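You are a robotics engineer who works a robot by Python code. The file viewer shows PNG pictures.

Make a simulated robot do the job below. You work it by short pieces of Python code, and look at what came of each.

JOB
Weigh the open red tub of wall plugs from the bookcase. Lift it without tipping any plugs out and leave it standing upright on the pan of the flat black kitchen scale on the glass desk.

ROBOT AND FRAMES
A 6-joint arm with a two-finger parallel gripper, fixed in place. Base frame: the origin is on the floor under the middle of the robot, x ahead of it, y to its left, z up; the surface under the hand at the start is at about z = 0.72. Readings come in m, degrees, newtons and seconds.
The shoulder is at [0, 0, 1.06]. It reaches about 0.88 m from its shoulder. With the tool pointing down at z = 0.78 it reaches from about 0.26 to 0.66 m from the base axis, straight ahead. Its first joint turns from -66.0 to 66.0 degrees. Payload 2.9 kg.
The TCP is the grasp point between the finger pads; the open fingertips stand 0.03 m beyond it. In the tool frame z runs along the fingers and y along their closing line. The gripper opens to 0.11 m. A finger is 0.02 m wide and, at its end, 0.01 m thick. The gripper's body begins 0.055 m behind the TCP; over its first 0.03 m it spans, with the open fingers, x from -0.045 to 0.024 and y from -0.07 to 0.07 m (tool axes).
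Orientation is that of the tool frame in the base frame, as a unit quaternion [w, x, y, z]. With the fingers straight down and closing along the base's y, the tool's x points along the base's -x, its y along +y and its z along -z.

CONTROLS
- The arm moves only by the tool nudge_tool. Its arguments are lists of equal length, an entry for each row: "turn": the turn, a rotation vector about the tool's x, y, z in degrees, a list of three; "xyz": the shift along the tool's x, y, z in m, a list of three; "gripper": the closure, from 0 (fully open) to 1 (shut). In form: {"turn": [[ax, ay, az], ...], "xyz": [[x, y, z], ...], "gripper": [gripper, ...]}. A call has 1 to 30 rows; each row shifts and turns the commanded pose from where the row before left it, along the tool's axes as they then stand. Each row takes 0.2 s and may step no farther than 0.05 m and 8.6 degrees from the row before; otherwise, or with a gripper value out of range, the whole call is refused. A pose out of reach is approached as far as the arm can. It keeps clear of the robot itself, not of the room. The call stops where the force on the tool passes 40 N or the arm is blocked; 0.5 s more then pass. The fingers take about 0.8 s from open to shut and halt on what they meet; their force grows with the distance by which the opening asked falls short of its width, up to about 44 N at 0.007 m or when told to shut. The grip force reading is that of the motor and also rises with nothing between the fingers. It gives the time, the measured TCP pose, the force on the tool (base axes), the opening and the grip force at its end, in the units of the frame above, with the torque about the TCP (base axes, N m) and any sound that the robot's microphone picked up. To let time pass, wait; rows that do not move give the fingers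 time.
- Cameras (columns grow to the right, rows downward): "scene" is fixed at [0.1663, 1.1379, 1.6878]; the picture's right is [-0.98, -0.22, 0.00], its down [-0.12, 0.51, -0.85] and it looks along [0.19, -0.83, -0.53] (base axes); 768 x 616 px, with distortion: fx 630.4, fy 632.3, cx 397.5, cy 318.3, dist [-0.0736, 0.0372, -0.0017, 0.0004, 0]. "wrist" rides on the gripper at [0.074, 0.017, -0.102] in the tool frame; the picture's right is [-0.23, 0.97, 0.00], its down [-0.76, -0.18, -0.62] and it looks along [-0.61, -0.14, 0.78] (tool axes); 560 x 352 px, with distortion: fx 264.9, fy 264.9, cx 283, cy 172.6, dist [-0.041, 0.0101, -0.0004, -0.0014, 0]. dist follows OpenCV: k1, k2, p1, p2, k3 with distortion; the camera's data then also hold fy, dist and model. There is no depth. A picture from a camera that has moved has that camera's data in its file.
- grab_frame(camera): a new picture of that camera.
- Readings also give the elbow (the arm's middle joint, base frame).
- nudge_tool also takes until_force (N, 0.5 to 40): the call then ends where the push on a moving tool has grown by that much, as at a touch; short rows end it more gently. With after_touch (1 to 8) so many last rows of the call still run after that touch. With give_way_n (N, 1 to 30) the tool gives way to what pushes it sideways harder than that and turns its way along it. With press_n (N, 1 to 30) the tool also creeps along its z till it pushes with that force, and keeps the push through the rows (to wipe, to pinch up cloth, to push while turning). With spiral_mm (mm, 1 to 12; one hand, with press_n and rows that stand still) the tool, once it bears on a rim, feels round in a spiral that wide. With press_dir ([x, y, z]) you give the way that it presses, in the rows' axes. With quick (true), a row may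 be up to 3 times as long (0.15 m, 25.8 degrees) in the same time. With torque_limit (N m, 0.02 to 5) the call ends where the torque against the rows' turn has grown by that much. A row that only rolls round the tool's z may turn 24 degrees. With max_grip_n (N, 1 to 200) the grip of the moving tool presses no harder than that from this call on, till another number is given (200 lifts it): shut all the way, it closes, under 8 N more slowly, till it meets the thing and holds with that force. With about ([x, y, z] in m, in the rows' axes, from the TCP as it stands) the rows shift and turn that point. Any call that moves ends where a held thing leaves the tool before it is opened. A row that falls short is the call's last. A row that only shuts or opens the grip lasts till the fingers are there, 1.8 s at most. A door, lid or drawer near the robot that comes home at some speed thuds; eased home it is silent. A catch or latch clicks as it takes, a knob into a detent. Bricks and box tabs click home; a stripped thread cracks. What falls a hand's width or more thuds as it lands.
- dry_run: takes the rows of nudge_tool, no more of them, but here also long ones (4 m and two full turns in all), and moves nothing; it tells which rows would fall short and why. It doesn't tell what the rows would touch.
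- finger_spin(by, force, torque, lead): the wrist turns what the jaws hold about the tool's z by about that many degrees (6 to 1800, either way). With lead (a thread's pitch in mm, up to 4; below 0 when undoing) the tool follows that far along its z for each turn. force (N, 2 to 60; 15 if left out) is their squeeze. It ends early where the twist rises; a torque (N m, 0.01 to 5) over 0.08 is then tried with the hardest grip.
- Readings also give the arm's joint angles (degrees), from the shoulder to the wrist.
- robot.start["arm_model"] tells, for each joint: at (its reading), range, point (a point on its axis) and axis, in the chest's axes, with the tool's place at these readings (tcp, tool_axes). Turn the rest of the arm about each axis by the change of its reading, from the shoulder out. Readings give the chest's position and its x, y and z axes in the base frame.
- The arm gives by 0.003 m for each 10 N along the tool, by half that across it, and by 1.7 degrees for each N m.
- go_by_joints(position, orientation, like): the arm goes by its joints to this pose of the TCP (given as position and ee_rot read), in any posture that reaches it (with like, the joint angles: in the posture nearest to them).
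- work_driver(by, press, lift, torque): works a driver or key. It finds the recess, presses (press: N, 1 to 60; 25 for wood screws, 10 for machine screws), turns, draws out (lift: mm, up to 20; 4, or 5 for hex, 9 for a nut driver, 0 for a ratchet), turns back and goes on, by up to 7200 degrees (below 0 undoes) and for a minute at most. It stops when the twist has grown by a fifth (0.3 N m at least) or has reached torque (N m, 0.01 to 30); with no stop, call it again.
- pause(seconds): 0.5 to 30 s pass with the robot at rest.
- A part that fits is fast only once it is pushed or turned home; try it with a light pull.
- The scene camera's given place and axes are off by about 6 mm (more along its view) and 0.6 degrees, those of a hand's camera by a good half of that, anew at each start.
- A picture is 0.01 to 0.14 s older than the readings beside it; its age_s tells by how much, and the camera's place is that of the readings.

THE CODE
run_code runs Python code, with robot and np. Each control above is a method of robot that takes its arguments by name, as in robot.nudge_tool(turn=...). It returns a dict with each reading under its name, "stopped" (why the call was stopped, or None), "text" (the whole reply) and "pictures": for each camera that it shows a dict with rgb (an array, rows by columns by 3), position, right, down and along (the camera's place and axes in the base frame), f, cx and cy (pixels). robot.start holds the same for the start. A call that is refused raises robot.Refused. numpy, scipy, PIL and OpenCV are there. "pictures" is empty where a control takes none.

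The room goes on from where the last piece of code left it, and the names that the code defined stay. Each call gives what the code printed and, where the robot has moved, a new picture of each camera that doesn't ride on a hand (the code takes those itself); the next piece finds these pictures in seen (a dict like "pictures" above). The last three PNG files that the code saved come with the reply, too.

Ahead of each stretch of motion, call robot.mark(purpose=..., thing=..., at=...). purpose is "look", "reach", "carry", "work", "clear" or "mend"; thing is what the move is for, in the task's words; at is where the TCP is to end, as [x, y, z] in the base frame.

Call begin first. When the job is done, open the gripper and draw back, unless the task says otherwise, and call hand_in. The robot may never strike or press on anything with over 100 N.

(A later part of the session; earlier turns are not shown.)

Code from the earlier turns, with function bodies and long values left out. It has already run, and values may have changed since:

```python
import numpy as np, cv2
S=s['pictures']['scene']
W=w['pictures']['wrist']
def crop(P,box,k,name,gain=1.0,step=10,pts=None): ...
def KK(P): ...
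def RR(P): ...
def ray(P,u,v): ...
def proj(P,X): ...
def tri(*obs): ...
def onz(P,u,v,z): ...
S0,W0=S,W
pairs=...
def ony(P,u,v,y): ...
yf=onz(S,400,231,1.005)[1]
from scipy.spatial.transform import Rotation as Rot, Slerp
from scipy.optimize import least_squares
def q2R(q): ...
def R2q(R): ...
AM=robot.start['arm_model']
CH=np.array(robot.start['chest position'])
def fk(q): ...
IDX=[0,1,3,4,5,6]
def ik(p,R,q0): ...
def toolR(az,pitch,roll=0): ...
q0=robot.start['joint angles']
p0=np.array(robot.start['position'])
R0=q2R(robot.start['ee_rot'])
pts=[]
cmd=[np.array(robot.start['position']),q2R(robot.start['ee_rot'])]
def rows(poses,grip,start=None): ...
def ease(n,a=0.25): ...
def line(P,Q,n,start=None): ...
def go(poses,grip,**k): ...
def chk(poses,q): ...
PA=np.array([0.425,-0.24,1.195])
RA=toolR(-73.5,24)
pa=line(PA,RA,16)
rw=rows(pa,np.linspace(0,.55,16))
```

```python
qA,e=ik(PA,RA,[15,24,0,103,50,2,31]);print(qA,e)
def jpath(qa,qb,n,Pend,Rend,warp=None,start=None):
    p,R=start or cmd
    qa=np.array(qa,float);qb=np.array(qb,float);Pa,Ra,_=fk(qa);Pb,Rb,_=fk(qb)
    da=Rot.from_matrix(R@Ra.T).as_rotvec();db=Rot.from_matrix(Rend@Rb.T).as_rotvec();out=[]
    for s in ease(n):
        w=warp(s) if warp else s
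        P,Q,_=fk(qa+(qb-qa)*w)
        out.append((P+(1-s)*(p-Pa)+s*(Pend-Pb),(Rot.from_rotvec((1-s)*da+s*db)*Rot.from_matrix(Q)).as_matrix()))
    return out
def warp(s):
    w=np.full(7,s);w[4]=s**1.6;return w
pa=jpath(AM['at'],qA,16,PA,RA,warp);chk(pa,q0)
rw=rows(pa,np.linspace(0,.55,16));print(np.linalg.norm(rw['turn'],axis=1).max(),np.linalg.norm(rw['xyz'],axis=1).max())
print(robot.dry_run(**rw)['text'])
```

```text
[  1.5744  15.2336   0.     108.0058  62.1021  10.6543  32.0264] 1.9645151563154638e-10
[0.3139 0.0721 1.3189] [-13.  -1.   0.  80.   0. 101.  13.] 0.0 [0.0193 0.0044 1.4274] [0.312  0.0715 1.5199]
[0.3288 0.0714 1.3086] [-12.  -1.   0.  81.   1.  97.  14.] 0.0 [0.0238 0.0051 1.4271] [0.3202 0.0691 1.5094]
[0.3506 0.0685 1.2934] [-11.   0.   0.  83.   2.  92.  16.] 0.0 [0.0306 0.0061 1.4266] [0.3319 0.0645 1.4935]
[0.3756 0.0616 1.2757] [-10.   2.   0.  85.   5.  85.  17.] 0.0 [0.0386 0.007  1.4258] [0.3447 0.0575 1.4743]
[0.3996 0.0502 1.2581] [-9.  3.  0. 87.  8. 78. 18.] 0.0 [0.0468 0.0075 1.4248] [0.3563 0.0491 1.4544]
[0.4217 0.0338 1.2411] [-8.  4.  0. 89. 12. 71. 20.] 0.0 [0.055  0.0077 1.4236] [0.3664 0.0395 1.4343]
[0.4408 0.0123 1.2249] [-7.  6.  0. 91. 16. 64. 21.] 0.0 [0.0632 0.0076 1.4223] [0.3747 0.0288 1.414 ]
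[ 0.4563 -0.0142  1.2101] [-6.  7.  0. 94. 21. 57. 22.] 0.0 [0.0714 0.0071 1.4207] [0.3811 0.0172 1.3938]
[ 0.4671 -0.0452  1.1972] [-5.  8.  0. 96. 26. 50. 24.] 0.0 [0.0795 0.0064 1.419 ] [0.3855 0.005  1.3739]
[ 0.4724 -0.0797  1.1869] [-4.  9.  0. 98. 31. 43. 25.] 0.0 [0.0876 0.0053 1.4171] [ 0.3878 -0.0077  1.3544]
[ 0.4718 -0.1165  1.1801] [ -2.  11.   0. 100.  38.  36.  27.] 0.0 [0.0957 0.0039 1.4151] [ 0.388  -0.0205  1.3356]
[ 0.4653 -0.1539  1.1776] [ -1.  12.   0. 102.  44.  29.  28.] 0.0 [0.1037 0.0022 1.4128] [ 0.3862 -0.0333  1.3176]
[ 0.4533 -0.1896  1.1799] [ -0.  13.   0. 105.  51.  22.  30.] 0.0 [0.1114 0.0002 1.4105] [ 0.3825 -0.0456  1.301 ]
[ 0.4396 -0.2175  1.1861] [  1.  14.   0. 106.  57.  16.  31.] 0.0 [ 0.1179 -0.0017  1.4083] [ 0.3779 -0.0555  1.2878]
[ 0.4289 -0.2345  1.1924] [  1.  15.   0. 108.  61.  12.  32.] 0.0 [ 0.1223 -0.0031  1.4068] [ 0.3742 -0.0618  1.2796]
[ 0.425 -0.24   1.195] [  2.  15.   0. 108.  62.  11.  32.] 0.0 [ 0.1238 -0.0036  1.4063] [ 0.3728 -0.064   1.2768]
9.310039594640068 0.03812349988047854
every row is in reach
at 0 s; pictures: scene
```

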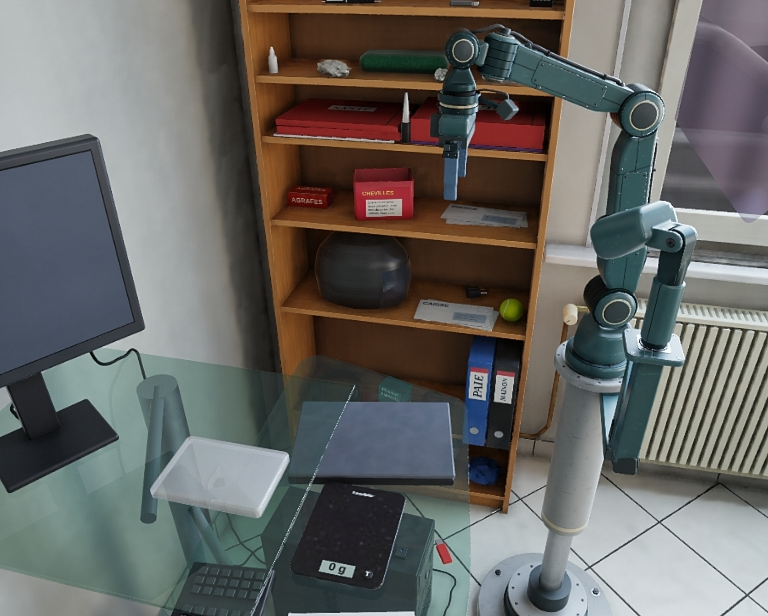

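```python
PA=np.array([0.435,-0.275,1.18]);RA=toolR(-73.5,23)
qA,e=ik(PA,RA,qA)
pa=jpath(AM['at'],qA,19,PA,RA,warp)
rw=rows(pa,np.linspace(0,.55,19));print(np.linalg.norm(rw['turn'],axis=1).max(),np.linalg.norm(rw['xyz'],axis=1).max())
t=robot.dry_run(**rw)['text'];print(t)
if t.startswith('every'):
    robot.mark(purpose='reach',thing='open red tub of wall plugs',at=PA.tolist())
    rA=go(pa,np.linspace(0.03,.55,19))
    W1=robot.grab_frame(camera='wrist')['pictures']['wrist'];S1=robot.grab_frame(camera='scene')['pictures']['scene']
    crop(W1,(0,0,560,352),3,'a.png',1.3,20)
```

```text
7.772782845011291 0.03434568800413705
every row is in reach
time_s: 4.2
position: [0.4367, -0.2749, 1.1806]
ee_rot: [0.441, 0.5, 0.667, -0.332]
contact_force: [-0.6, 0.1, 0.1]
wrist_torque: [-0.03, 0.01, 0.04]
width: 0.0496
grip_force: 0.1
joint angles: [6.7, 18.6, 0.0, 106.6, 58.5, 6.4, 32.2]
elbow: [0.1465, -0.0192, 1.4005]
joints allow a turn about the tool's z of: [140.0, -200.0]
chest position: [-0.0007, -0.0002, 1.0596]
chest axes: [[1.0, 0.0, 0.0], [0.0, 1.0, 0.0], [0.0, 0.0, 1.0]]
err [0.0017 0.0001 0.0006] [-0.0536  0.097  -0.2839]
at 4 s; pictures: scene, a.png
```

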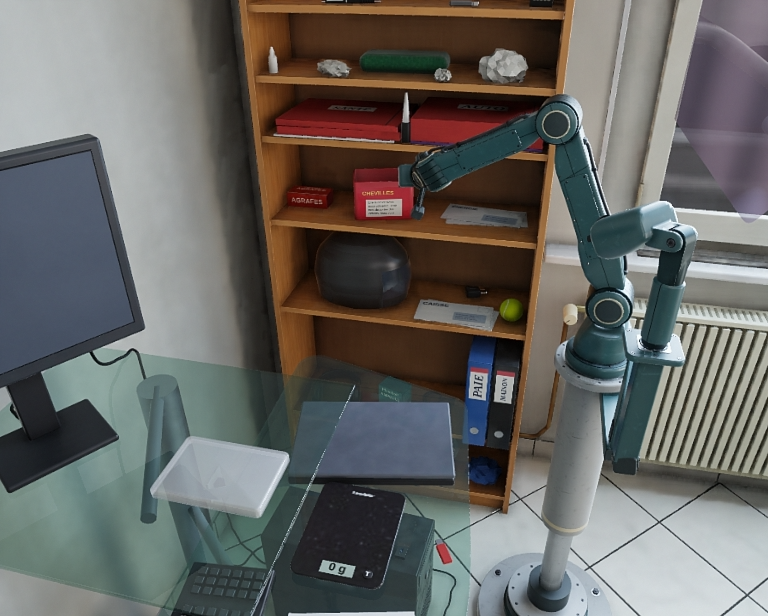

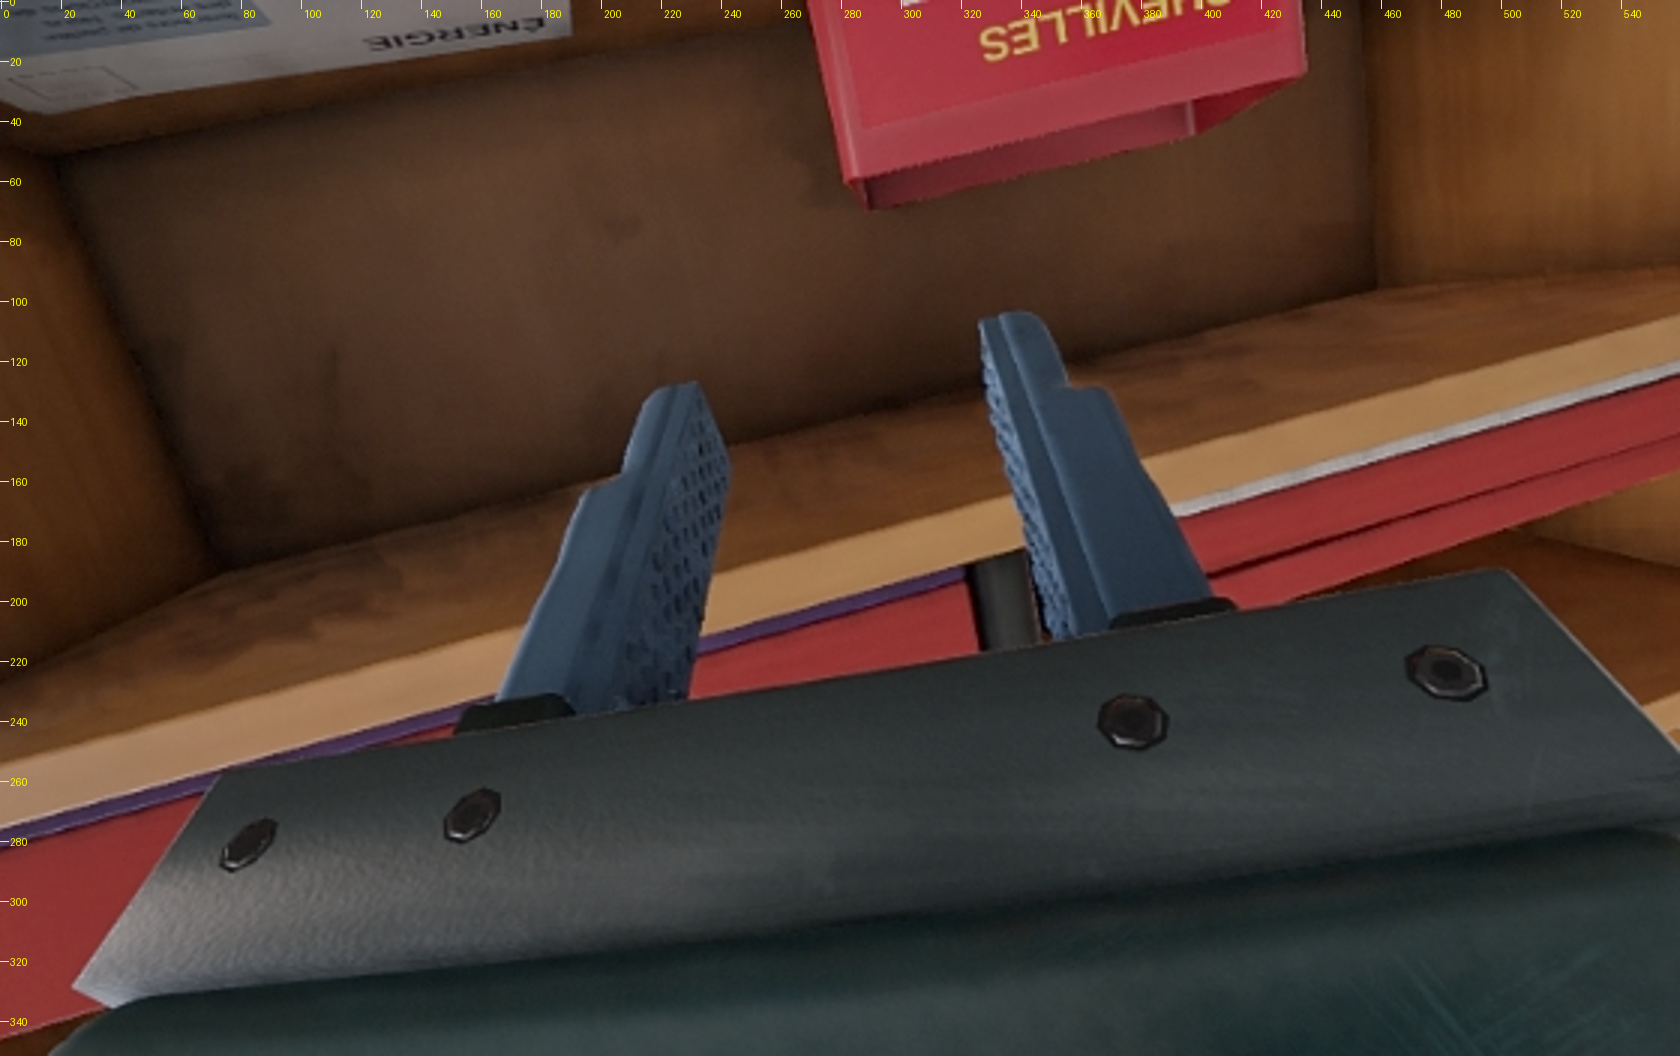

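```python
rim=np.array([[0.632,-0.3888,1.12],[0.4819,-0.4352,1.12],[0.6626,-0.494,1.12],[0.5126,-0.5391,1.12]])
crop(W1,(255,0,450,85),8,'a.png',1.4,10,pts=proj(W1,rim))
p1=np.array(rA['position']);R1=q2R(rA['ee_rot'])
pts=[p1+R1@np.array([x,y,0.03]) for x in (-.01,.01) for y in (-.0248,.0248)]
crop(W1,(180,90,400,240),6,'b.png',1.5,10,pts=proj(W1,pts))
print(W1['position'])
print('lower edge',[ony(W1,*p,-0.365) for p in [(0,255.5),(160,211),(280,179.5),(559,105.5)]])
print('upper edge',[ony(W1,*p,-0.365) for p in [(0,276),(160,232),(280,199.5),(559,120)]])
print('label TR',tri((S0,401.5,198.3),(W0,59.2,213.5),(W1,300,2)),tri((W0,59.2,213.5),(W1,300,2)))
print('env corner',tri((S0,449.7,203),(W1,190,11.5)))
```

```text
[ 0.4197 -0.154   1.1525]
lower edge [array([ 0.2264, -0.365 ,  1.2159]), array([ 0.3468, -0.365 ,  1.2136]), array([ 0.4455, -0.365 ,  1.2133]), array([ 0.7432, -0.365 ,  1.2126])]
upper edge [array([ 0.2193, -0.365 ,  1.2317]), array([ 0.3412, -0.365 ,  1.2306]), array([ 0.4418, -0.365 ,  1.2304]), array([ 0.7442, -0.365 ,  1.2278])]
label TR (array([ 0.5168, -0.4463,  1.0608]), [np.float64(0.0020697844658546815), np.float64(0.0023377446324405454), np.float64(0.0027710306407734823)]) (array([ 0.5202, -0.4525,  1.0569]), [np.float64(0.0020547479666886), np.float64(0.0020547479666887234)])
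env corner (array([ 0.4003, -0.5746,  1.0076]), [np.float64(0.0022050953109922196), np.float64(0.002205095310991953)])
at 4 s; pictures: a.png, b.png
```

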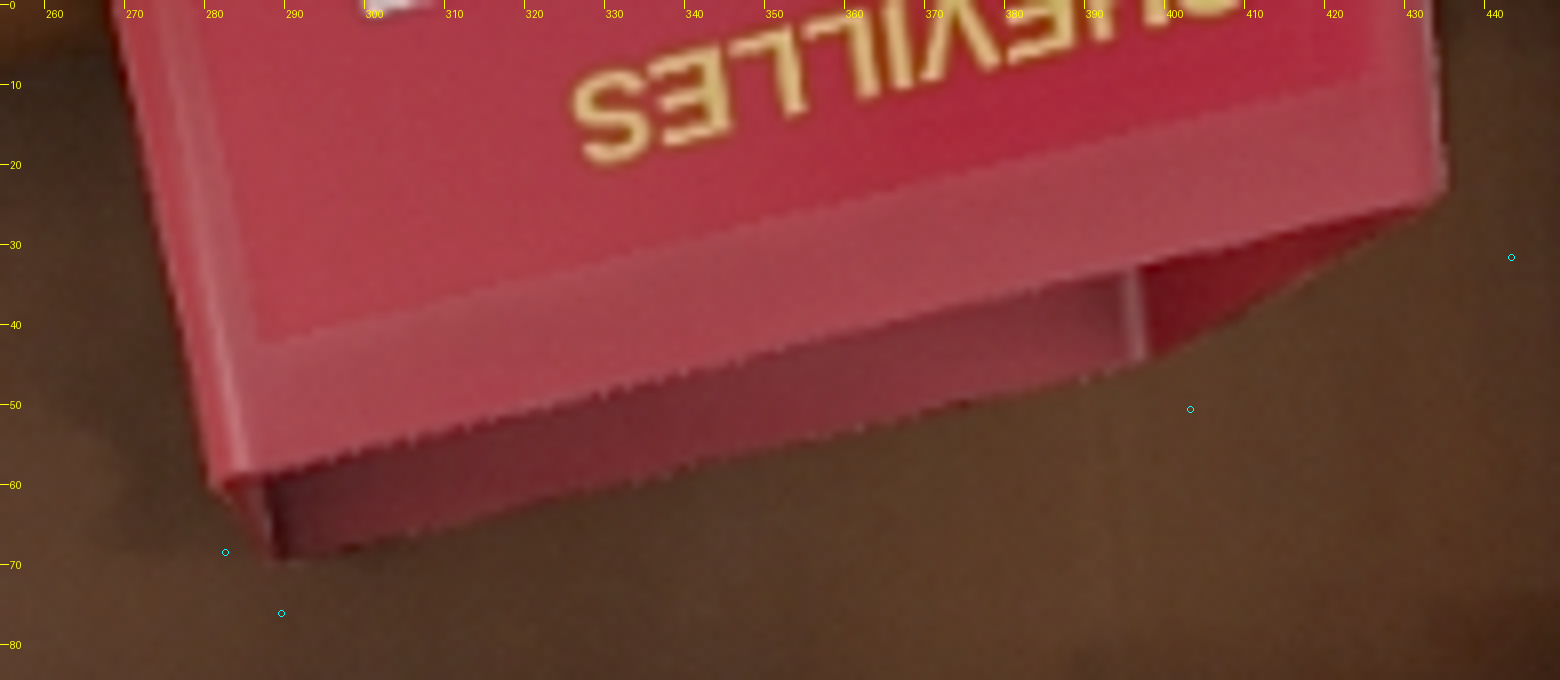

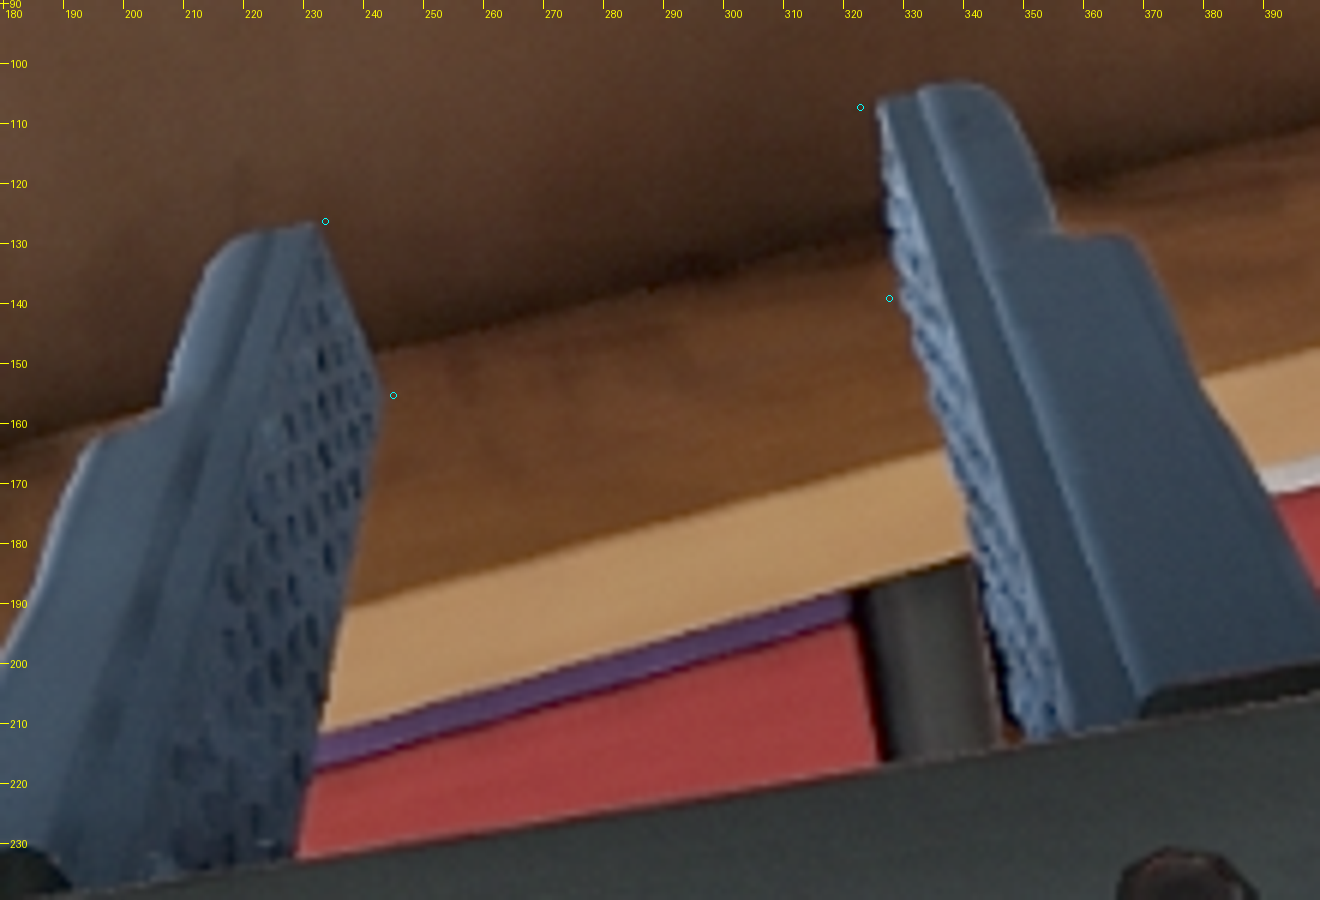

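```python
TP={'W0':(p0,R0),'W1':(p1,R1)};CAM={'S':S0,'W0':W0,'W1':W1}
def cam(n,x):
    P=dict(CAM[n])
    if n[0]=='S': dp=x[0:3];dR=Rot.from_rotvec(x[3:6]).as_matrix()
    else:
        R=TP[n][1];dp=R@x[6:9];dR=Rot.from_rotvec(R@x[9:12]).as_matrix()
    P['position']=P['position']+dp
    for k in('right','down','along'):P[k]=dR@P[k]
    return P
PT={k:[('S',*a),('W0',*b)] for k,(a,b) in pairs.items() if k not in('top_FR','bot_FR','lid','disp_BL','disp_BR')}
PT['lab_TR'].append(('W1',299.5,2.3))
PT['env3']=[('S',449.7,203),('W1',190,11.5)]
PT['Sl']=[('S',391.6,192.3),('W0',65.8,228),('W1',330.5,14)]
KN=[('S','W0',(-.01,.061,.03),(443.3,199.3),1.0),('S','W0',(.01,.061,.03),(455.3,200),1.0),('S','W0',(.01,-.056,.03),(464.3,176.2),1.0),
('W1','W1',(.01,-.026,.03),(232,126.5),1),('W1','W1',(.01,.026,.03),(325.7,106),1),('W1','W1',(-.01,-.026,.03),(243.3,155),1),
('W0','W0',(.01,.056,.03),(385.5,94),1)]
LN={'F':[('W1',286,58.7),('W1',350,43.5),('W1',430,24.8),('S',357,181.7),('S',409,180.4),('W0',30,227.5),('W0',70,250.3)],
'B':[('W1',292,69.2),('W1',340,57.8),('W1',395,45),('S',357,168.3),('S',407,167),('W0',1,244.5),('W0',56,272.5)],
'R':[('W1',280.3,60.3),('W1',288,69),('S',413.3,179),('S',409.8,168),('W0',22,226.7),('W0',1,238.5)],
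'L':[('W1',400,43),('W1',428,27),('S',352.8,171),('S',353,180)],
'Rv':[('W1',268.3,1),('W1',280.3,59),('S',413.3,182),('S',412.6,215)],
'Lv':[('W1',433.3,1),('W1',435.3,22),('S',353,183),('S',354.3,217)],
'Fb':[('S',358,219.7),('S',409,218.4),('W0',67,187),('W0',106,215)],
'sf':[('S',271,219.5),('S',335,224.2),('S',464,235.8),('S',535.5,243),('W0',54,130),('W0',117,203)],
'ul':[('S',262,141.5),('S',441,153.5),('S',546,160.5),('W0',0,258),('W0',48,290.5),('W1',0,255.5),('W1',160,211),('W1',240,190.3),('W1',334,165),('W1',559,105.5)],
'sb':[('S',340,190.5),('S',538,206),('W1',20,51),('W1',265,8.5)],
'ub':[('W1',75,190),('W1',245,147.5),('W1',458,96)]}
def model(x):
    cx,cy,az,L,D,zr,zs,yf,zu,yb,sa,tap=x[12:24]
    f=np.array([np.cos(az),np.sin(az),0]);l=np.array([-f[1],f[0],0]);c=np.array([cx,cy,zr]);Z=np.array([0,0,1.]);s=np.array([np.cos(sa),np.sin(sa),0])
    return {'F':(c,l),'B':(c+f*D,l),'R':(c,f),'L':(c+l*L,f),'Rv':(c+f*.005,Z-l*tap),'Lv':(c+l*L+f*.003,Z+l*tap),'Fb':(c-Z*(zr-zs)+f*tap*(zr-zs),l),
    'sf':(np.array([.47,yf,zs]),s),'ul':(np.array([.47,yf,zu]),s),'sb':(np.array([.47,yb,zs]),s),'ub':(np.array([.47,yb,zu]),s)}
def res(x,verbose=False):
    C={n:cam(n,x) for n in CAM};r=list(x[0:3]/.005)+list(x[3:6]/np.radians(.45))+list(x[6:9]/.0025)+list(x[9:12]/np.radians(.25))
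    for k,ob in PT.items():
        X,_=tri(*[(C[n],u,v) for n,u,v in ob])
        for it in range(1):
            A=np.zeros((3,3));b=np.zeros(3)
            for n,u,v in ob:
                o,d=ray(C[n],u,v);M=(np.eye(3)-np.outer(d,d))*(C[n]['f']/np.linalg.norm(X-o))**2;A+=M;b+=M@o
            X=np.linalg.solve(A,b)
        e=np.concatenate([proj(C[n],X)[0]-(u,v) for n,u,v in ob]);r+=list(e/.6)
        if verbose:print(k,X,e.round(1))
    for n,t,X,uv,sg in KN:
        e=proj(C[n],TP[t][0]+TP[t][1]@np.array(X))[0]-uv;r+=list(e/sg)
        if verbose:print(n,X,e.round(1))
    M=model(x)
    for k,ob in LN.items():
        a,dd=M[k];es=[]
        for n,u,v in ob:
            o,d=ray(C[n],u,v);nn=np.cross(a-o,dd);nn/=np.linalg.norm(nn);es.append(nn@d*C[n]['f'])
        r+=list(np.array(es)/.6)
        if verbose:print(k,np.round(es,1))
    return np.array(r)
x0=np.r_[np.zeros(12),.483,-.44,np.radians(-73.5),.155,.11,1.113,1.0,-.367,1.214,-.62,0,0]
def solve(x0,v=True):
    sol=least_squares(res,x0,loss='soft_l1',x_scale=.01,diff_step=None);x=sol.x;res(x,v)
    sd=np.sqrt(np.diag(np.linalg.inv(sol.jac.T@sol.jac)))
    print('cams',x[:3],np.degrees(x[3:6]),x[6:9],np.degrees(x[9:12]))
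    for n,a,b in zip('cx cy az L D zr zs yf zu yb sa tap'.split(),x[12:],sd[12:]):
        k=57.296 if n in('az','sa','tap') else 1;print(n,round(a*k,4),round(b*k,4))
    return x
xs=solve(x0)
```

```text
disp_TL [0.4599 0.4712 0.7376] [ 0.1  0.  -0.   0.1]
disp_TR [0.3981 0.4704 0.7367] [ 0.1  0.  -0.   0.2]
logoL [0.453  0.3057 0.736 ] [0.1 0.  0.  0.1]
logoR [0.4077 0.3059 0.7377] [-0.3 -0.1 -0.1 -0.6]
lap_farL [0.638  0.0753 0.7506] [-0.1 -0.1 -0.  -0.3]
lap_farR [0.3076 0.0041 0.7492] [-0.2 -0.  -0.1 -0.2]
lab_BR [ 0.5156 -0.4414  1.0103] [0.1 0.1 0.  0.1]
lab_TR [ 0.5146 -0.4392  1.0609] [ 0.6 -0.  -0.3  0.   0.3 -0.2]
env1 [ 0.412  -0.4662  1.0051] [-0.2 -0.1 -0.1 -0.3]
env2 [ 0.3925 -0.4359  1.0035] [-0.2 -0.1 -0.1 -0.2]
ball [ 0.1922 -0.4364  0.754 ] [0.3 0.  0.4 0.5]
env3 [ 0.4022 -0.5751  1.0051] [ 0.   0.1 -0.   0. ]
Sl [ 0.5414 -0.432   1.0784] [-0.   0.1  0.2  0.2 -0.1  0. ]
S (-0.01, 0.061, 0.03) [ 0.  -0.2]
S (0.01, 0.061, 0.03) [-0.3  0. ]
S (0.01, -0.056, 0.03) [-0.3  1. ]
W1 (0.01, -0.026, 0.03) [-0.3  0.5]
W1 (0.01, 0.026, 0.03) [0.8 0.2]
W1 (-0.01, -0.026, 0.03) [0.1 1.3]
W0 (0.01, 0.056, 0.03) [-2. -3.]
F [-0.1  0.1  0.2  0.1 -0.   0.2  0.4]
B [ 0.2  0.1  0.1  0.2  0.2 -0.4 -0.1]
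R [ 0.2 -0.4  0.2 -0.  -0.8 -0.1]
L [0.7 0.6 0.3 0. ]
Rv [ 0.1  0.2  0.1 -0.2]
Lv [-0.1 -0.3 -0.1 -0. ]
Fb [ 0.5  0.2 -0.5 -0. ]
sf [-0.9  0.   0.1 -0.4  0.3  0.3]
ul [ 0.2 -0.3  0.1 -0.4  0.4  1.1 -0.5 -0.  -0.2  0.5]
sb [-0.6  0.  -0.4  1.2]
ub [ 0.1 -0.2 -0.1]
cams [ 0.0063  0.0004 -0.0026] [ 0.0561  0.0055 -0.1639] [-0.001  -0.0015  0.0013] [-0.445   0.0687  0.1154]
cx 0.4861 0.0008
cy -0.453 0.003
az -72.901 0.5512
L 0.1611 0.0013
D 0.1088 0.0031
zr 1.1093 0.0007
zs 0.9997 0.0012
yf -0.3691 0.0021
zu 1.2141 0.0007
yb -0.6231 0.0043
sa 0.1221 0.3755
tap -0.0599 0.5535
at 4 s; pictures: none, as the robot has not moved
```

```python
def boxpts(x0,x1,y0,y1,z0,z1,d=.002):
    g=np.stack(np.meshgrid(*[np.linspace(a,b,max(2,int(abs(b-a)/d)+1)) for a,b in((x0,x1),(y0,y1),(z0,z1))],indexing='ij'),-1)
    m=np.zeros(g.shape[:3],bool);m[[0,-1]]=1;m[:,[0,-1]]=1;m[:,:,[0,-1]]=1;return g[m]
def cyl(r,z0,z1):
    a=np.linspace(0,2*np.pi,48);return np.array([[r*np.cos(t),r*np.sin(t),z] for t in a for z in np.linspace(z0,z1,12)])
FING=np.vstack([boxpts(-.0105,.0105,.004,.04,-.045,.03),boxpts(-.0125,.0125,.004,.04,-.055,-.043)])
BODY=np.vstack([boxpts(-.024,.024,-.07,.07,-.102,-.055,.004),boxpts(-.045,-.024,-.04,.04,-.104,-.055,.004),cyl(.034,-.138,-.1),cyl(.028,-.17,-.138),cyl(.036,-.235,-.17),boxpts(.06,.108,-.005,.04,-.135,-.09,.005)])
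def frame(x):
    az=x[14];f=np.array([np.cos(az),np.sin(az),0]);l=np.array([-f[1],f[0],0]);return np.array([x[12],x[13],x[17]]),f,l
Z=np.array([0,0,1.])
def dbox(X,lo,hi):
    d=np.maximum(np.array(lo)-X,X-np.array(hi));return (np.linalg.norm(np.maximum(d,0),axis=1)+np.minimum(d.max(1),0)).min()
def clear(P,Q,x):
    c,f,l=frame(x);A=np.vstack([FING,BODY])@Q.T+P;T=(A-c)@np.c_[f,l,Z]
    return round(dbox(A,(.1,-.7,x[20]),(.9,x[19],x[20]+.1)),4),round(dbox(T,(-.002,0,-.11),(.005,.16,0)),4)
def sp(s,h,th,x,y=0.001):
    c,f,l=frame(x);return c+f*s+Z*h+l*y,toolR(np.degrees(x[14]),th)
PB,RB=sp(-.055,.024,14,xs)
pb=line(PB,RB,8)
for P,Q in pb:print(P,clear(P,Q,xs))
for s,h,th in [(-.04,.023,14),(-.025,.022,14),(-.01,.019,15),(.005,.0155,17),(.02,.010,20),(.035,.003,24),(.047,-.004,27)]:
    print(s,h,th,clear(*sp(s,h,th,xs),xs))
print(robot.dry_run(**rows(pb+[sp(.047,-.004,27,xs)],.6))['text'])
```

```text
[ 0.4371 -0.2822  1.1773] (np.float64(0.0693), np.float64(0.1579))
[ 0.4421 -0.2997  1.1708] (np.float64(0.0598), np.float64(0.1387))
[ 0.4475 -0.3187  1.1637] (np.float64(0.055), np.float64(0.1178))
[ 0.4529 -0.3376  1.1567] (np.float64(0.0546), np.float64(0.0968))
[ 0.4584 -0.3565  1.1496] (np.float64(0.039), np.float64(0.0758))
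[ 0.4638 -0.3754  1.1425] (np.float64(0.0248), np.float64(0.0547))
[ 0.4688 -0.3929  1.136 ] (np.float64(0.0212), np.float64(0.0353))
[ 0.4709 -0.4002  1.1333] (np.float64(0.0225), np.float64(0.0272))
-0.04 0.023 14 (np.float64(0.0199), np.float64(0.0127))
-0.025 0.022 14 (np.float64(0.0172), np.float64(0.0046))
-0.01 0.019 15 (np.float64(0.0154), np.float64(0.004))
0.005 0.0155 17 (np.float64(0.0159), np.float64(0.0044))
0.02 0.01 20 (np.float64(0.0169), np.float64(0.004))
0.035 0.003 24 (np.float64(0.0145), np.float64(0.0045))
0.047 -0.004 27 (np.float64(-0.0001), np.float64(0.0044))
every row is in reach
at 4 s; pictures: scene
```

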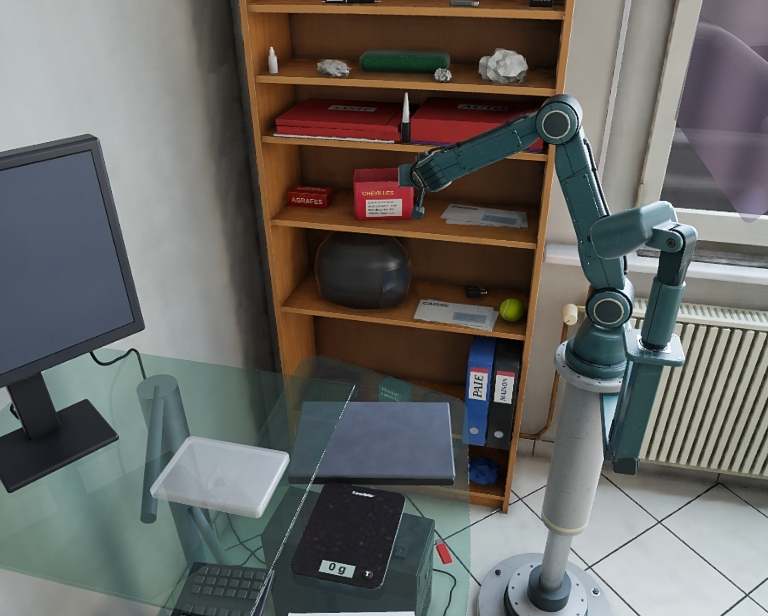

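```python
robot.mark(purpose='reach',thing='open red tub of wall plugs',at=PB.tolist())
rB=go(pb,np.linspace(.56,.64,8))
W2=robot.grab_frame(camera='wrist')['pictures']['wrist'];S2=robot.grab_frame(camera='scene')['pictures']['scene']
p2=np.array(rB['position']);R2=q2R(rB['ee_rot']);TP['W2']=(p2,R2);CAM['W2']=W2
def tubpts(x):
    c,f,l=frame(x);return np.array([c+f*a*x[16]+l*b*x[15]-Z*h*(x[17]-x[18]) for a in(0,1) for b in(0,1) for h in(0,1)])
crop(W2,(0,0,560,352),3,'a.png',1.3,20,pts=proj(cam('W2',xs),tubpts(xs)))
crop(S2,(340,120,500,250),7,'b.png',1.5)
```

```text
time_s: 6.2
position: [0.4723, -0.3989, 1.132]
ee_rot: [0.495, 0.469, 0.632, -0.368]
contact_force: [0.6, -0.3, 0.5]
wrist_torque: [0.0, 0.0, -0.02]
width: 0.0405
grip_force: 0.1
joint angles: [21.3, 33.5, 0.0, 97.5, 51.4, -12.3, 31.9]
elbow: [0.2136, -0.082, 1.3476]
joints allow a turn about the tool's z of: [140.0, -200.0]
chest position: [-0.0007, -0.0002, 1.0596]
chest axes: [[1.0, 0.0, 0.0], [0.0, 1.0, 0.0], [0.0, 0.0, 1.0]]
err [ 0.0014  0.0013 -0.0013] [-0.1804 -0.0046 -0.2944]
at 6 s; pictures: scene, a.png, b.png
```

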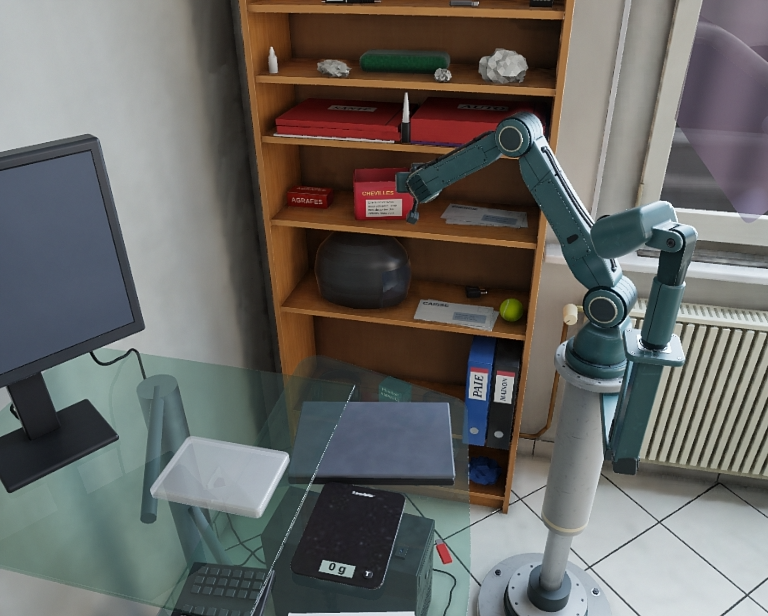

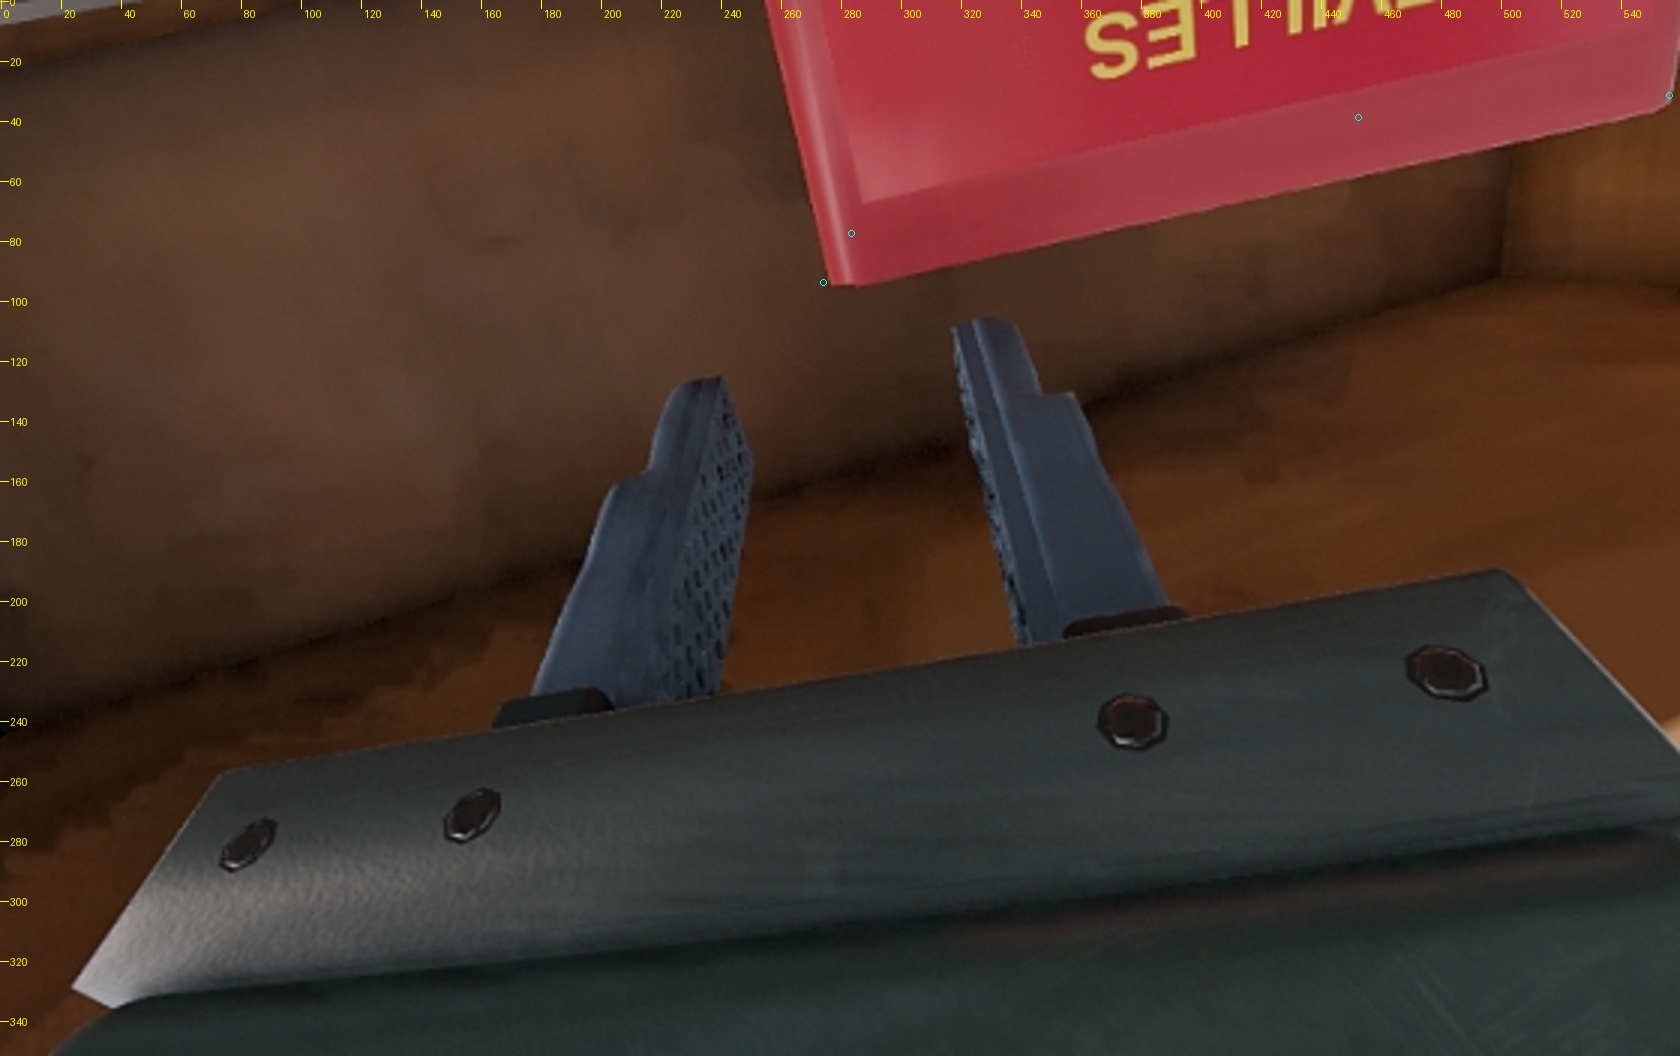

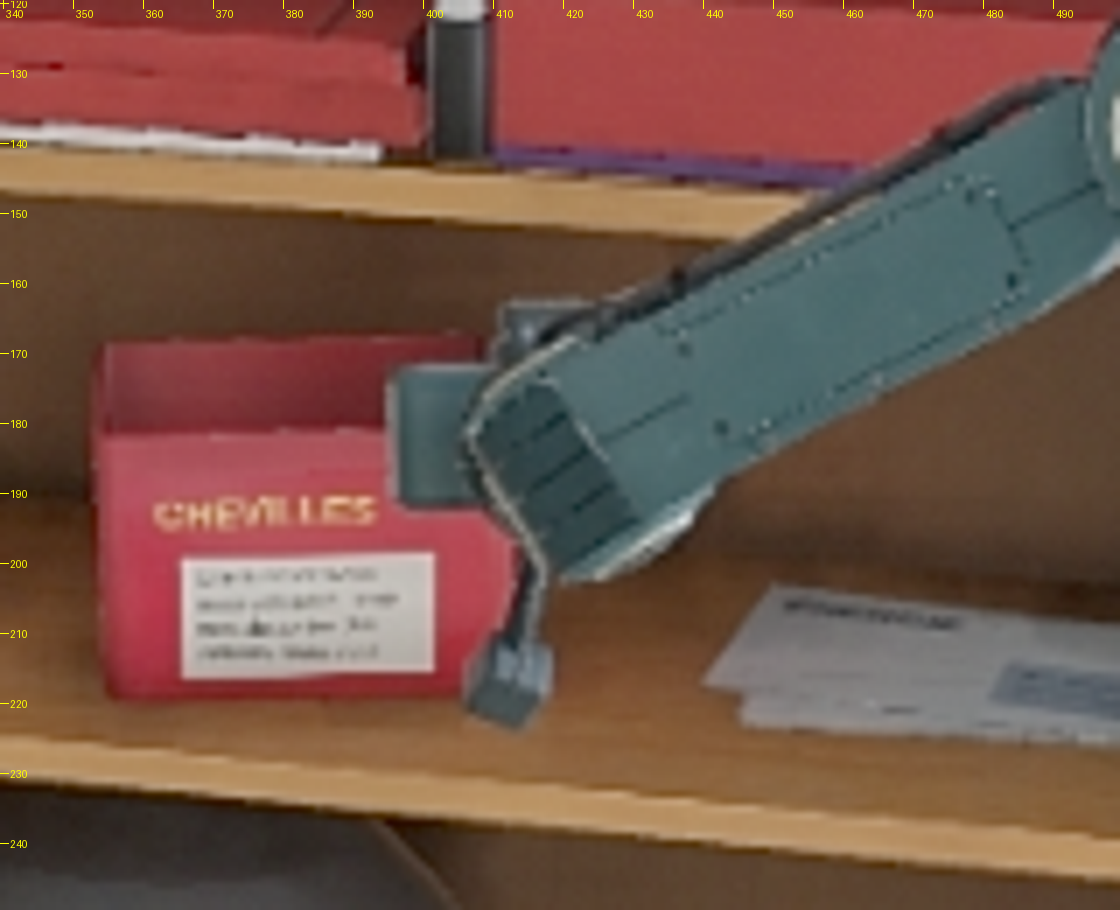

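```python
LN['F']+=[('W2',287,94.6),('W2',400,71),('W2',549,37.3)]
LN['Rv']+=[('W2',254.7,0),('W2',276.3,93)]
LN['Lv']+=[('W2',556.3,32)]
LN['ub']+=[('W2',0,244),('W2',270,161),('W2',500,92)]
PT['Sl'].append(('W2',369.8,15.2))
PT['dec']=[('W1',286.7,42.3),('W2',287,67.3),('W0',36,219)]
PT['cham']=[('W1',285.7,58.5),('W2',285.5,95)]
KN+=[('W2','W2',(.01,-.0213,.03),(240,124.8),1),('W2','W2',(.01,.0213,.03),(316.8,108.5),1)]
xs=solve(xs)
c,f,l=frame(xs)
for k in('dec','cham','Sl','lab_TR'):
    X,_=tri(*[(cam(n,xs),u,v) for n,u,v in PT[k] if n!='S']);print(k,(X-c)@np.c_[f,l,Z])
```

```text
disp_TL [0.4571 0.4735 0.7448] [ 0.1 -0.  -0.   0.1]
disp_TR [0.3958 0.4725 0.7438] [ 0.2  0.  -0.   0.3]
logoL [0.4508 0.3088 0.7422] [ 0.1  0.  -0.   0.1]
logoR [0.4058 0.3088 0.7437] [-0.3 -0.1 -0.  -0.6]
lap_farL [0.635  0.0802 0.756 ] [-0.3 -0.2 -0.1 -0.5]
lap_farR [0.3072 0.0081 0.7537] [-0.2 -0.  -0.1 -0.3]
lab_BR [ 0.5147 -0.4345  1.012 ] [0.1 0.1 0.  0.1]
lab_TR [ 0.5138 -0.4332  1.0618] [ 0.6 -0.  -0.3  0.   0.3 -0.2]
env1 [ 0.4117 -0.4585  1.0071] [-0.2 -0.1 -0.1 -0.3]
env2 [ 0.3924 -0.4289  1.0054] [-0.2 -0.1 -0.1 -0.2]
ball [ 0.1939 -0.4281  0.7585] [0.1 0.  0.2 0.2]
env3 [ 0.4037 -0.5767  1.0038] [-0.  -0.2 -0.1 -0.2]
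Sl [ 0.5405 -0.4265  1.079 ] [ 0.   0.2  0.1  0.1 -0.1  0.2  0.  -0.1]
dec [ 0.4943 -0.4401  1.0947] [-0.2  0.1 -0.2 -0.1  1.1  1.2]
cham [ 0.4906 -0.4421  1.1096] [ 0. -0. -0.  0.]
S (-0.01, 0.061, 0.03) [ 0.1 -0.4]
S (0.01, 0.061, 0.03) [-0.2 -0.1]
S (0.01, -0.056, 0.03) [-0.   0.7]
W1 (0.01, -0.026, 0.03) [0.4 1.7]
W1 (0.01, 0.026, 0.03) [0.5 1.8]
W1 (-0.01, -0.026, 0.03) [0.5 2.1]
W0 (0.01, 0.056, 0.03) [-3.1 -1.2]
W2 (0.01, -0.0213, 0.03) [-0.9 -3. ]
W2 (0.01, 0.0213, 0.03) [ 0.1 -3.8]
F [-0.3 -0.2 -0.3  0.2  0.1  0.3  0.5  0.1  1.2  0. ]
B [ 0.1 -0.  -0.2  0.3  0.3 -0.4 -0. ]
R [ 0.1 -0.7  0.4  0.  -0.6  0.1]
L [ 0.9  1.1  0.1 -0.2]
Rv [ 0.2  0.3  0.2 -0.  -0.1 -0.1]
Lv [ 0.1 -0.1 -0.3 -0.3  0. ]
Fb [ 0.7  0.4 -0.4  0.2]
sf [-0.8  0.  -0.  -0.6 -0.3  0. ]
ul [ 0.4 -0.2  0.2 -0.2  0.7  1.  -0.7 -0.2 -0.4  0.4]
sb [-0.6 -0.1  0.   1.5]
ub [ 0.4  0.1  0.   0.1 -0.3  0.4]
cams [ 0.0059 -0.0055 -0.0032] [ 0.1401  0.0495 -0.0737] [ 0.0006 -0.0024  0.0003] [-0.7988 -0.0529 -0.1084]
cx 0.4858 0.0005
cy -0.4465 0.0016
az -72.8681 0.5348
L 0.1591 0.001
D 0.1073 0.0031
zr 1.1098 0.0006
zs 1.0004 0.0011
yf -0.3658 0.0014
zu 1.2132 0.0007
yb -0.6175 0.0021
sa 0.475 0.2763
tap 0.0193 0.4204
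dec [-0.0032  0.0092 -0.0155]
cham [-0.0027  0.0059 -0.0003]
Sl [-0.0031  0.058  -0.0309]
lab_TR [-0.0067  0.0305 -0.0472]
at 6 s; pictures: none, as the robot has not moved
```

```python
g=robot.grab_frame(camera='wrist');print(g['text']);Wg=g['pictures']['wrist']
print(Wg['position'],W2['position'])
for n in TP:
    p,R=TP[n];print(n,R.T@(CAM[n]['position']-p),(RR(CAM[n])@R).ravel())
```

```text
taken
[ 0.4563 -0.2846  1.0878] [ 0.4563 -0.2846  1.0878]
W0 [ 0.073   0.0176 -0.1025] [-0.2263  0.9741 -0.0021 -0.7598 -0.1778 -0.6254 -0.6097 -0.14    0.7803]
W1 [ 0.073   0.0175 -0.1003] [-0.227   0.9739 -0.0026 -0.762  -0.1792 -0.6222 -0.6064 -0.1393  0.7828]
W2 [ 0.0702  0.0178 -0.1002] [-0.2282  0.9736 -0.0001 -0.7617 -0.1786 -0.6229 -0.6065 -0.1422  0.7822]
at 6 s; pictures: none, as the robot has not moved
```

```python
Mt=np.mean([RR(CAM[n])@TP[n][1] for n in TP],0);U,_,V=np.linalg.svd(Mt);Mt=U@V
def tp_from(P):
    R=RR(P).T@Mt;return P['position']-R@np.array([.074,.017,-.102]),R
for n in TP: TP[n]=tp_from(CAM[n])
CAM0={n:dict(CAM[n]) for n in CAM};TP0=dict(TP)
def res2(x,v=False):
    ex=[]
    for i,n in enumerate(TP0):
        d=x[24+3*i:27+3*i];CAM[n]=dict(CAM0[n],position=CAM0[n]['position']+d);TP[n]=(TP0[n][0]+d,TP0[n][1]);ex+=list(d/.001)
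    c,f,l=frame(x)
    for k in('dec','cham','Sl','lab_TR'):
        X,_=tri(*[(cam(n,x),u,v_) for n,u,v_ in PT[k]])
        if k!='cham':ex.append(((X-c)@f+.0005)/.0015)
    return np.r_[res(x,v),ex]
sol=least_squares(res2,np.r_[xs[:24],np.zeros(9)],loss='soft_l1',x_scale=.01);x2=sol.x;res2(x2)
sd=np.sqrt(np.diag(np.linalg.inv(sol.jac.T@sol.jac)))
print(sol.cost,x2[:3],np.degrees(x2[3:6]),x2[6:9],np.degrees(x2[9:12]),x2[24:])
for n,a,b in zip('cx cy az L D zr zs yf zu yb sa tap'.split(),x2[12:],sd[12:]):
    k=57.296 if n in('az','sa','tap') else 1;print(n,round(a*k,4),round(b*k,4))
for k in('disp_TL','disp_TR','logoL','logoR'):print(k,tri(*[(cam(n,x2),u,v) for n,u,v in PT[k]])[0])
a_=np.linspace(0,2*np.pi,48)
J6=np.array([[.03*np.cos(t),y,.03*np.sin(t)] for t in a_ for y in np.linspace(-.032,.032,9)])
J6=np.vstack([J6@Rot.from_euler('z',a,degrees=True).as_matrix().T for a in(-22,22)])+[0,0,-.201]
BODY=np.vstack([boxpts(-.024,.024,-.07,.07,-.102,-.055,.004),boxpts(-.045,-.024,-.025,.025,-.104,-.055,.004),cyl(.034,-.138,-.1),cyl(.028,-.17,-.138),J6,boxpts(.06,.108,-.005,.04,-.135,-.09,.005)])
for s,h,th in [(-.04,.024,14),(-.025,.023,14),(-.01,.020,15),(.005,.016,17),(.02,.0105,20),(.035,.003,23.5),(.047,-.004,26),(.047,.003,26),(.047,-.0045,27),(.047,-.0055,28),(.03,.006,26)]:
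    P,Q=sp(s,h,th,x2);q,_=ik(P,Q,rB['joint angles']);print(s,h,th,clear(P,Q,x2),fk(q)[2][5],fk(q)[2][4])
```

```text
22.510071302049347 [ 0.007  -0.0008 -0.0035] [ 0.0019  0.0044 -0.1298] [-0.0011 -0.0003  0.002 ] [-0.2971 -0.0663  0.0752] [-0.0003 -0.0001  0.0003  0.0007  0.0007  0.0006 -0.0005 -0.0005 -0.0009]
cx 0.4868 0.0009
cy -0.4507 0.0023
az -73.0948 0.489
L 0.1604 0.0011
D 0.1108 0.0029
zr 1.1107 0.001
zs 1.0015 0.0015
yf -0.3688 0.0019
zu 1.2152 0.0011
yb -0.6231 0.0032
sa 0.1001 0.3002
tap 0.0959 0.414
disp_TL [0.4606 0.4699 0.7382]
disp_TR [0.3987 0.469  0.7372]
logoL [0.4537 0.3047 0.737 ]
logoR [0.4088 0.3048 0.7387]
-0.04 0.024 14 (np.float64(0.0202), np.float64(0.0132)) [ 0.4194 -0.2256  1.1834] [ 0.4095 -0.1712  1.2081]
-0.025 0.023 14 (np.float64(0.0176), np.float64(0.0056)) [ 0.4237 -0.2399  1.1824] [ 0.4135 -0.1857  1.2072]
-0.01 0.02 15 (np.float64(0.0152), np.float64(0.0049)) [ 0.4284 -0.2551  1.1827] [ 0.4172 -0.2011  1.2077]
0.005 0.016 17 (np.float64(0.015), np.float64(0.0049)) [ 0.4333 -0.2713  1.1855] [ 0.4206 -0.2176  1.2103]
0.02 0.0105 20 (np.float64(0.0161), np.float64(0.0045)) [ 0.4386 -0.2889  1.19  ] [ 0.424  -0.2354  1.2143]
0.035 0.003 23.5 (np.float64(0.0153), np.float64(0.0042)) [ 0.4443 -0.3076  1.1939] [ 0.4278 -0.2542  1.2173]
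0.047 -0.004 26 (np.float64(0.0082), np.float64(0.0036)) [ 0.4488 -0.3226  1.1948] [ 0.4312 -0.2692  1.2173]
0.047 0.003 26 (np.float64(0.005), np.float64(0.0106)) [ 0.4488 -0.3226  1.2018] [ 0.4309 -0.269   1.2236]
0.047 -0.0045 27 (np.float64(0.0059), np.float64(0.0039)) [ 0.4493 -0.3241  1.1975] [ 0.4313 -0.2707  1.2197]
0.047 -0.0055 28 (np.float64(0.0039), np.float64(0.0037)) [ 0.4498 -0.3256  1.1996] [ 0.4313 -0.2723  1.2215]
0.03 0.006 26 (np.float64(0.0075), np.float64(0.0059)) [ 0.4439 -0.3063  1.2048] [ 0.4263 -0.253   1.2274]
at 6 s; pictures: none, as the robot has not moved
```

```python
from scipy.interpolate import PchipInterpolator as PC
K=np.array([(-.055,.0228,14),(-.025,.023,14),(-.01,.0205,15),(.005,.0165,17),(.02,.011,20),(.035,.0035,23.3),(.045,-.0025,25.3)])
pc=PC(K[:,0],K[:,1:]);ss=-.055+.1*ease(12,.3)
pc_path=[sp(s,*pc(s),x2,y=0.0) for s in ss]
for P,Q in pc_path:print(P,clear(P,Q,x2))
robot.mark(purpose='reach',thing='open red tub of wall plugs',at=pc_path[-1][0].tolist())
rC=go(pc_path,.64)
W3=robot.grab_frame(camera='wrist')['pictures']['wrist'];S3=robot.grab_frame(camera='scene')['pictures']['scene']
CAM['W3']=W3;TP['W3']=tp_from(W3);c,f,l=frame(x2);print((TP['W3'][0]-c)@np.c_[f,l,Z])
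crop(W3,(0,0,560,352),3,'a.png',1.3,20,pts=proj(cam('W3',x2),tubpts(x2)))
crop(S3,(340,120,500,250),7,'b.png',1.5)
```

```text
[ 0.4715 -0.4003  1.1335] (np.float64(0.0243), np.float64(0.0247))
[ 0.4734 -0.4065  1.1336] (np.float64(0.0227), np.float64(0.0185))
[ 0.4761 -0.4155  1.1337] (np.float64(0.0204), np.float64(0.0099))
[ 0.4792 -0.4256  1.1337] (np.float64(0.0178), np.float64(0.0056))
[ 0.4823 -0.4358  1.1324] (np.float64(0.0156), np.float64(0.0054))
[ 0.4854 -0.446   1.13  ] (np.float64(0.0139), np.float64(0.0056))
[ 0.4884 -0.4561  1.127 ] (np.float64(0.0146), np.float64(0.0053))
[ 0.4915 -0.4663  1.1232] (np.float64(0.0152), np.float64(0.005))
[ 0.4946 -0.4764  1.1185] (np.float64(0.0147), np.float64(0.0048))
[ 0.4973 -0.4854  1.1135] (np.float64(0.0154), np.float64(0.0046))
[ 0.4992 -0.4916  1.1096] (np.float64(0.0135), np.float64(0.0044))
[ 0.4999 -0.4938  1.1082] (np.float64(0.011), np.float64(0.0043))
time_s: 9.0
position: [0.5016, -0.4937, 1.1083]
ee_rot: [0.431, 0.504, 0.677, -0.319]
contact_force: [0.0, -0.3, -0.2]
wrist_torque: [0.01, 0.02, -0.03]
width: 0.0405
grip_force: 0.1
joint angles: [31.8, 42.6, 0.0, 75.6, 36.7, 3.0, 18.4]
elbow: [0.2313, -0.1416, 1.3072]
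joints allow a turn about the tool's z of: [150.0, -190.0]
chest position: [-0.0007, -0.0002, 1.0596]
chest axes: [[1.0, 0.0, 0.0], [0.0, 1.0, 0.0], [0.0, 0.0, 1.0]]
err [0.0017 0.0001 0.0001] [-0.1083 -0.1838 -0.1464]
[ 0.0464  0.0021 -0.0023]
at 9 s; pictures: scene, a.png, b.png
```

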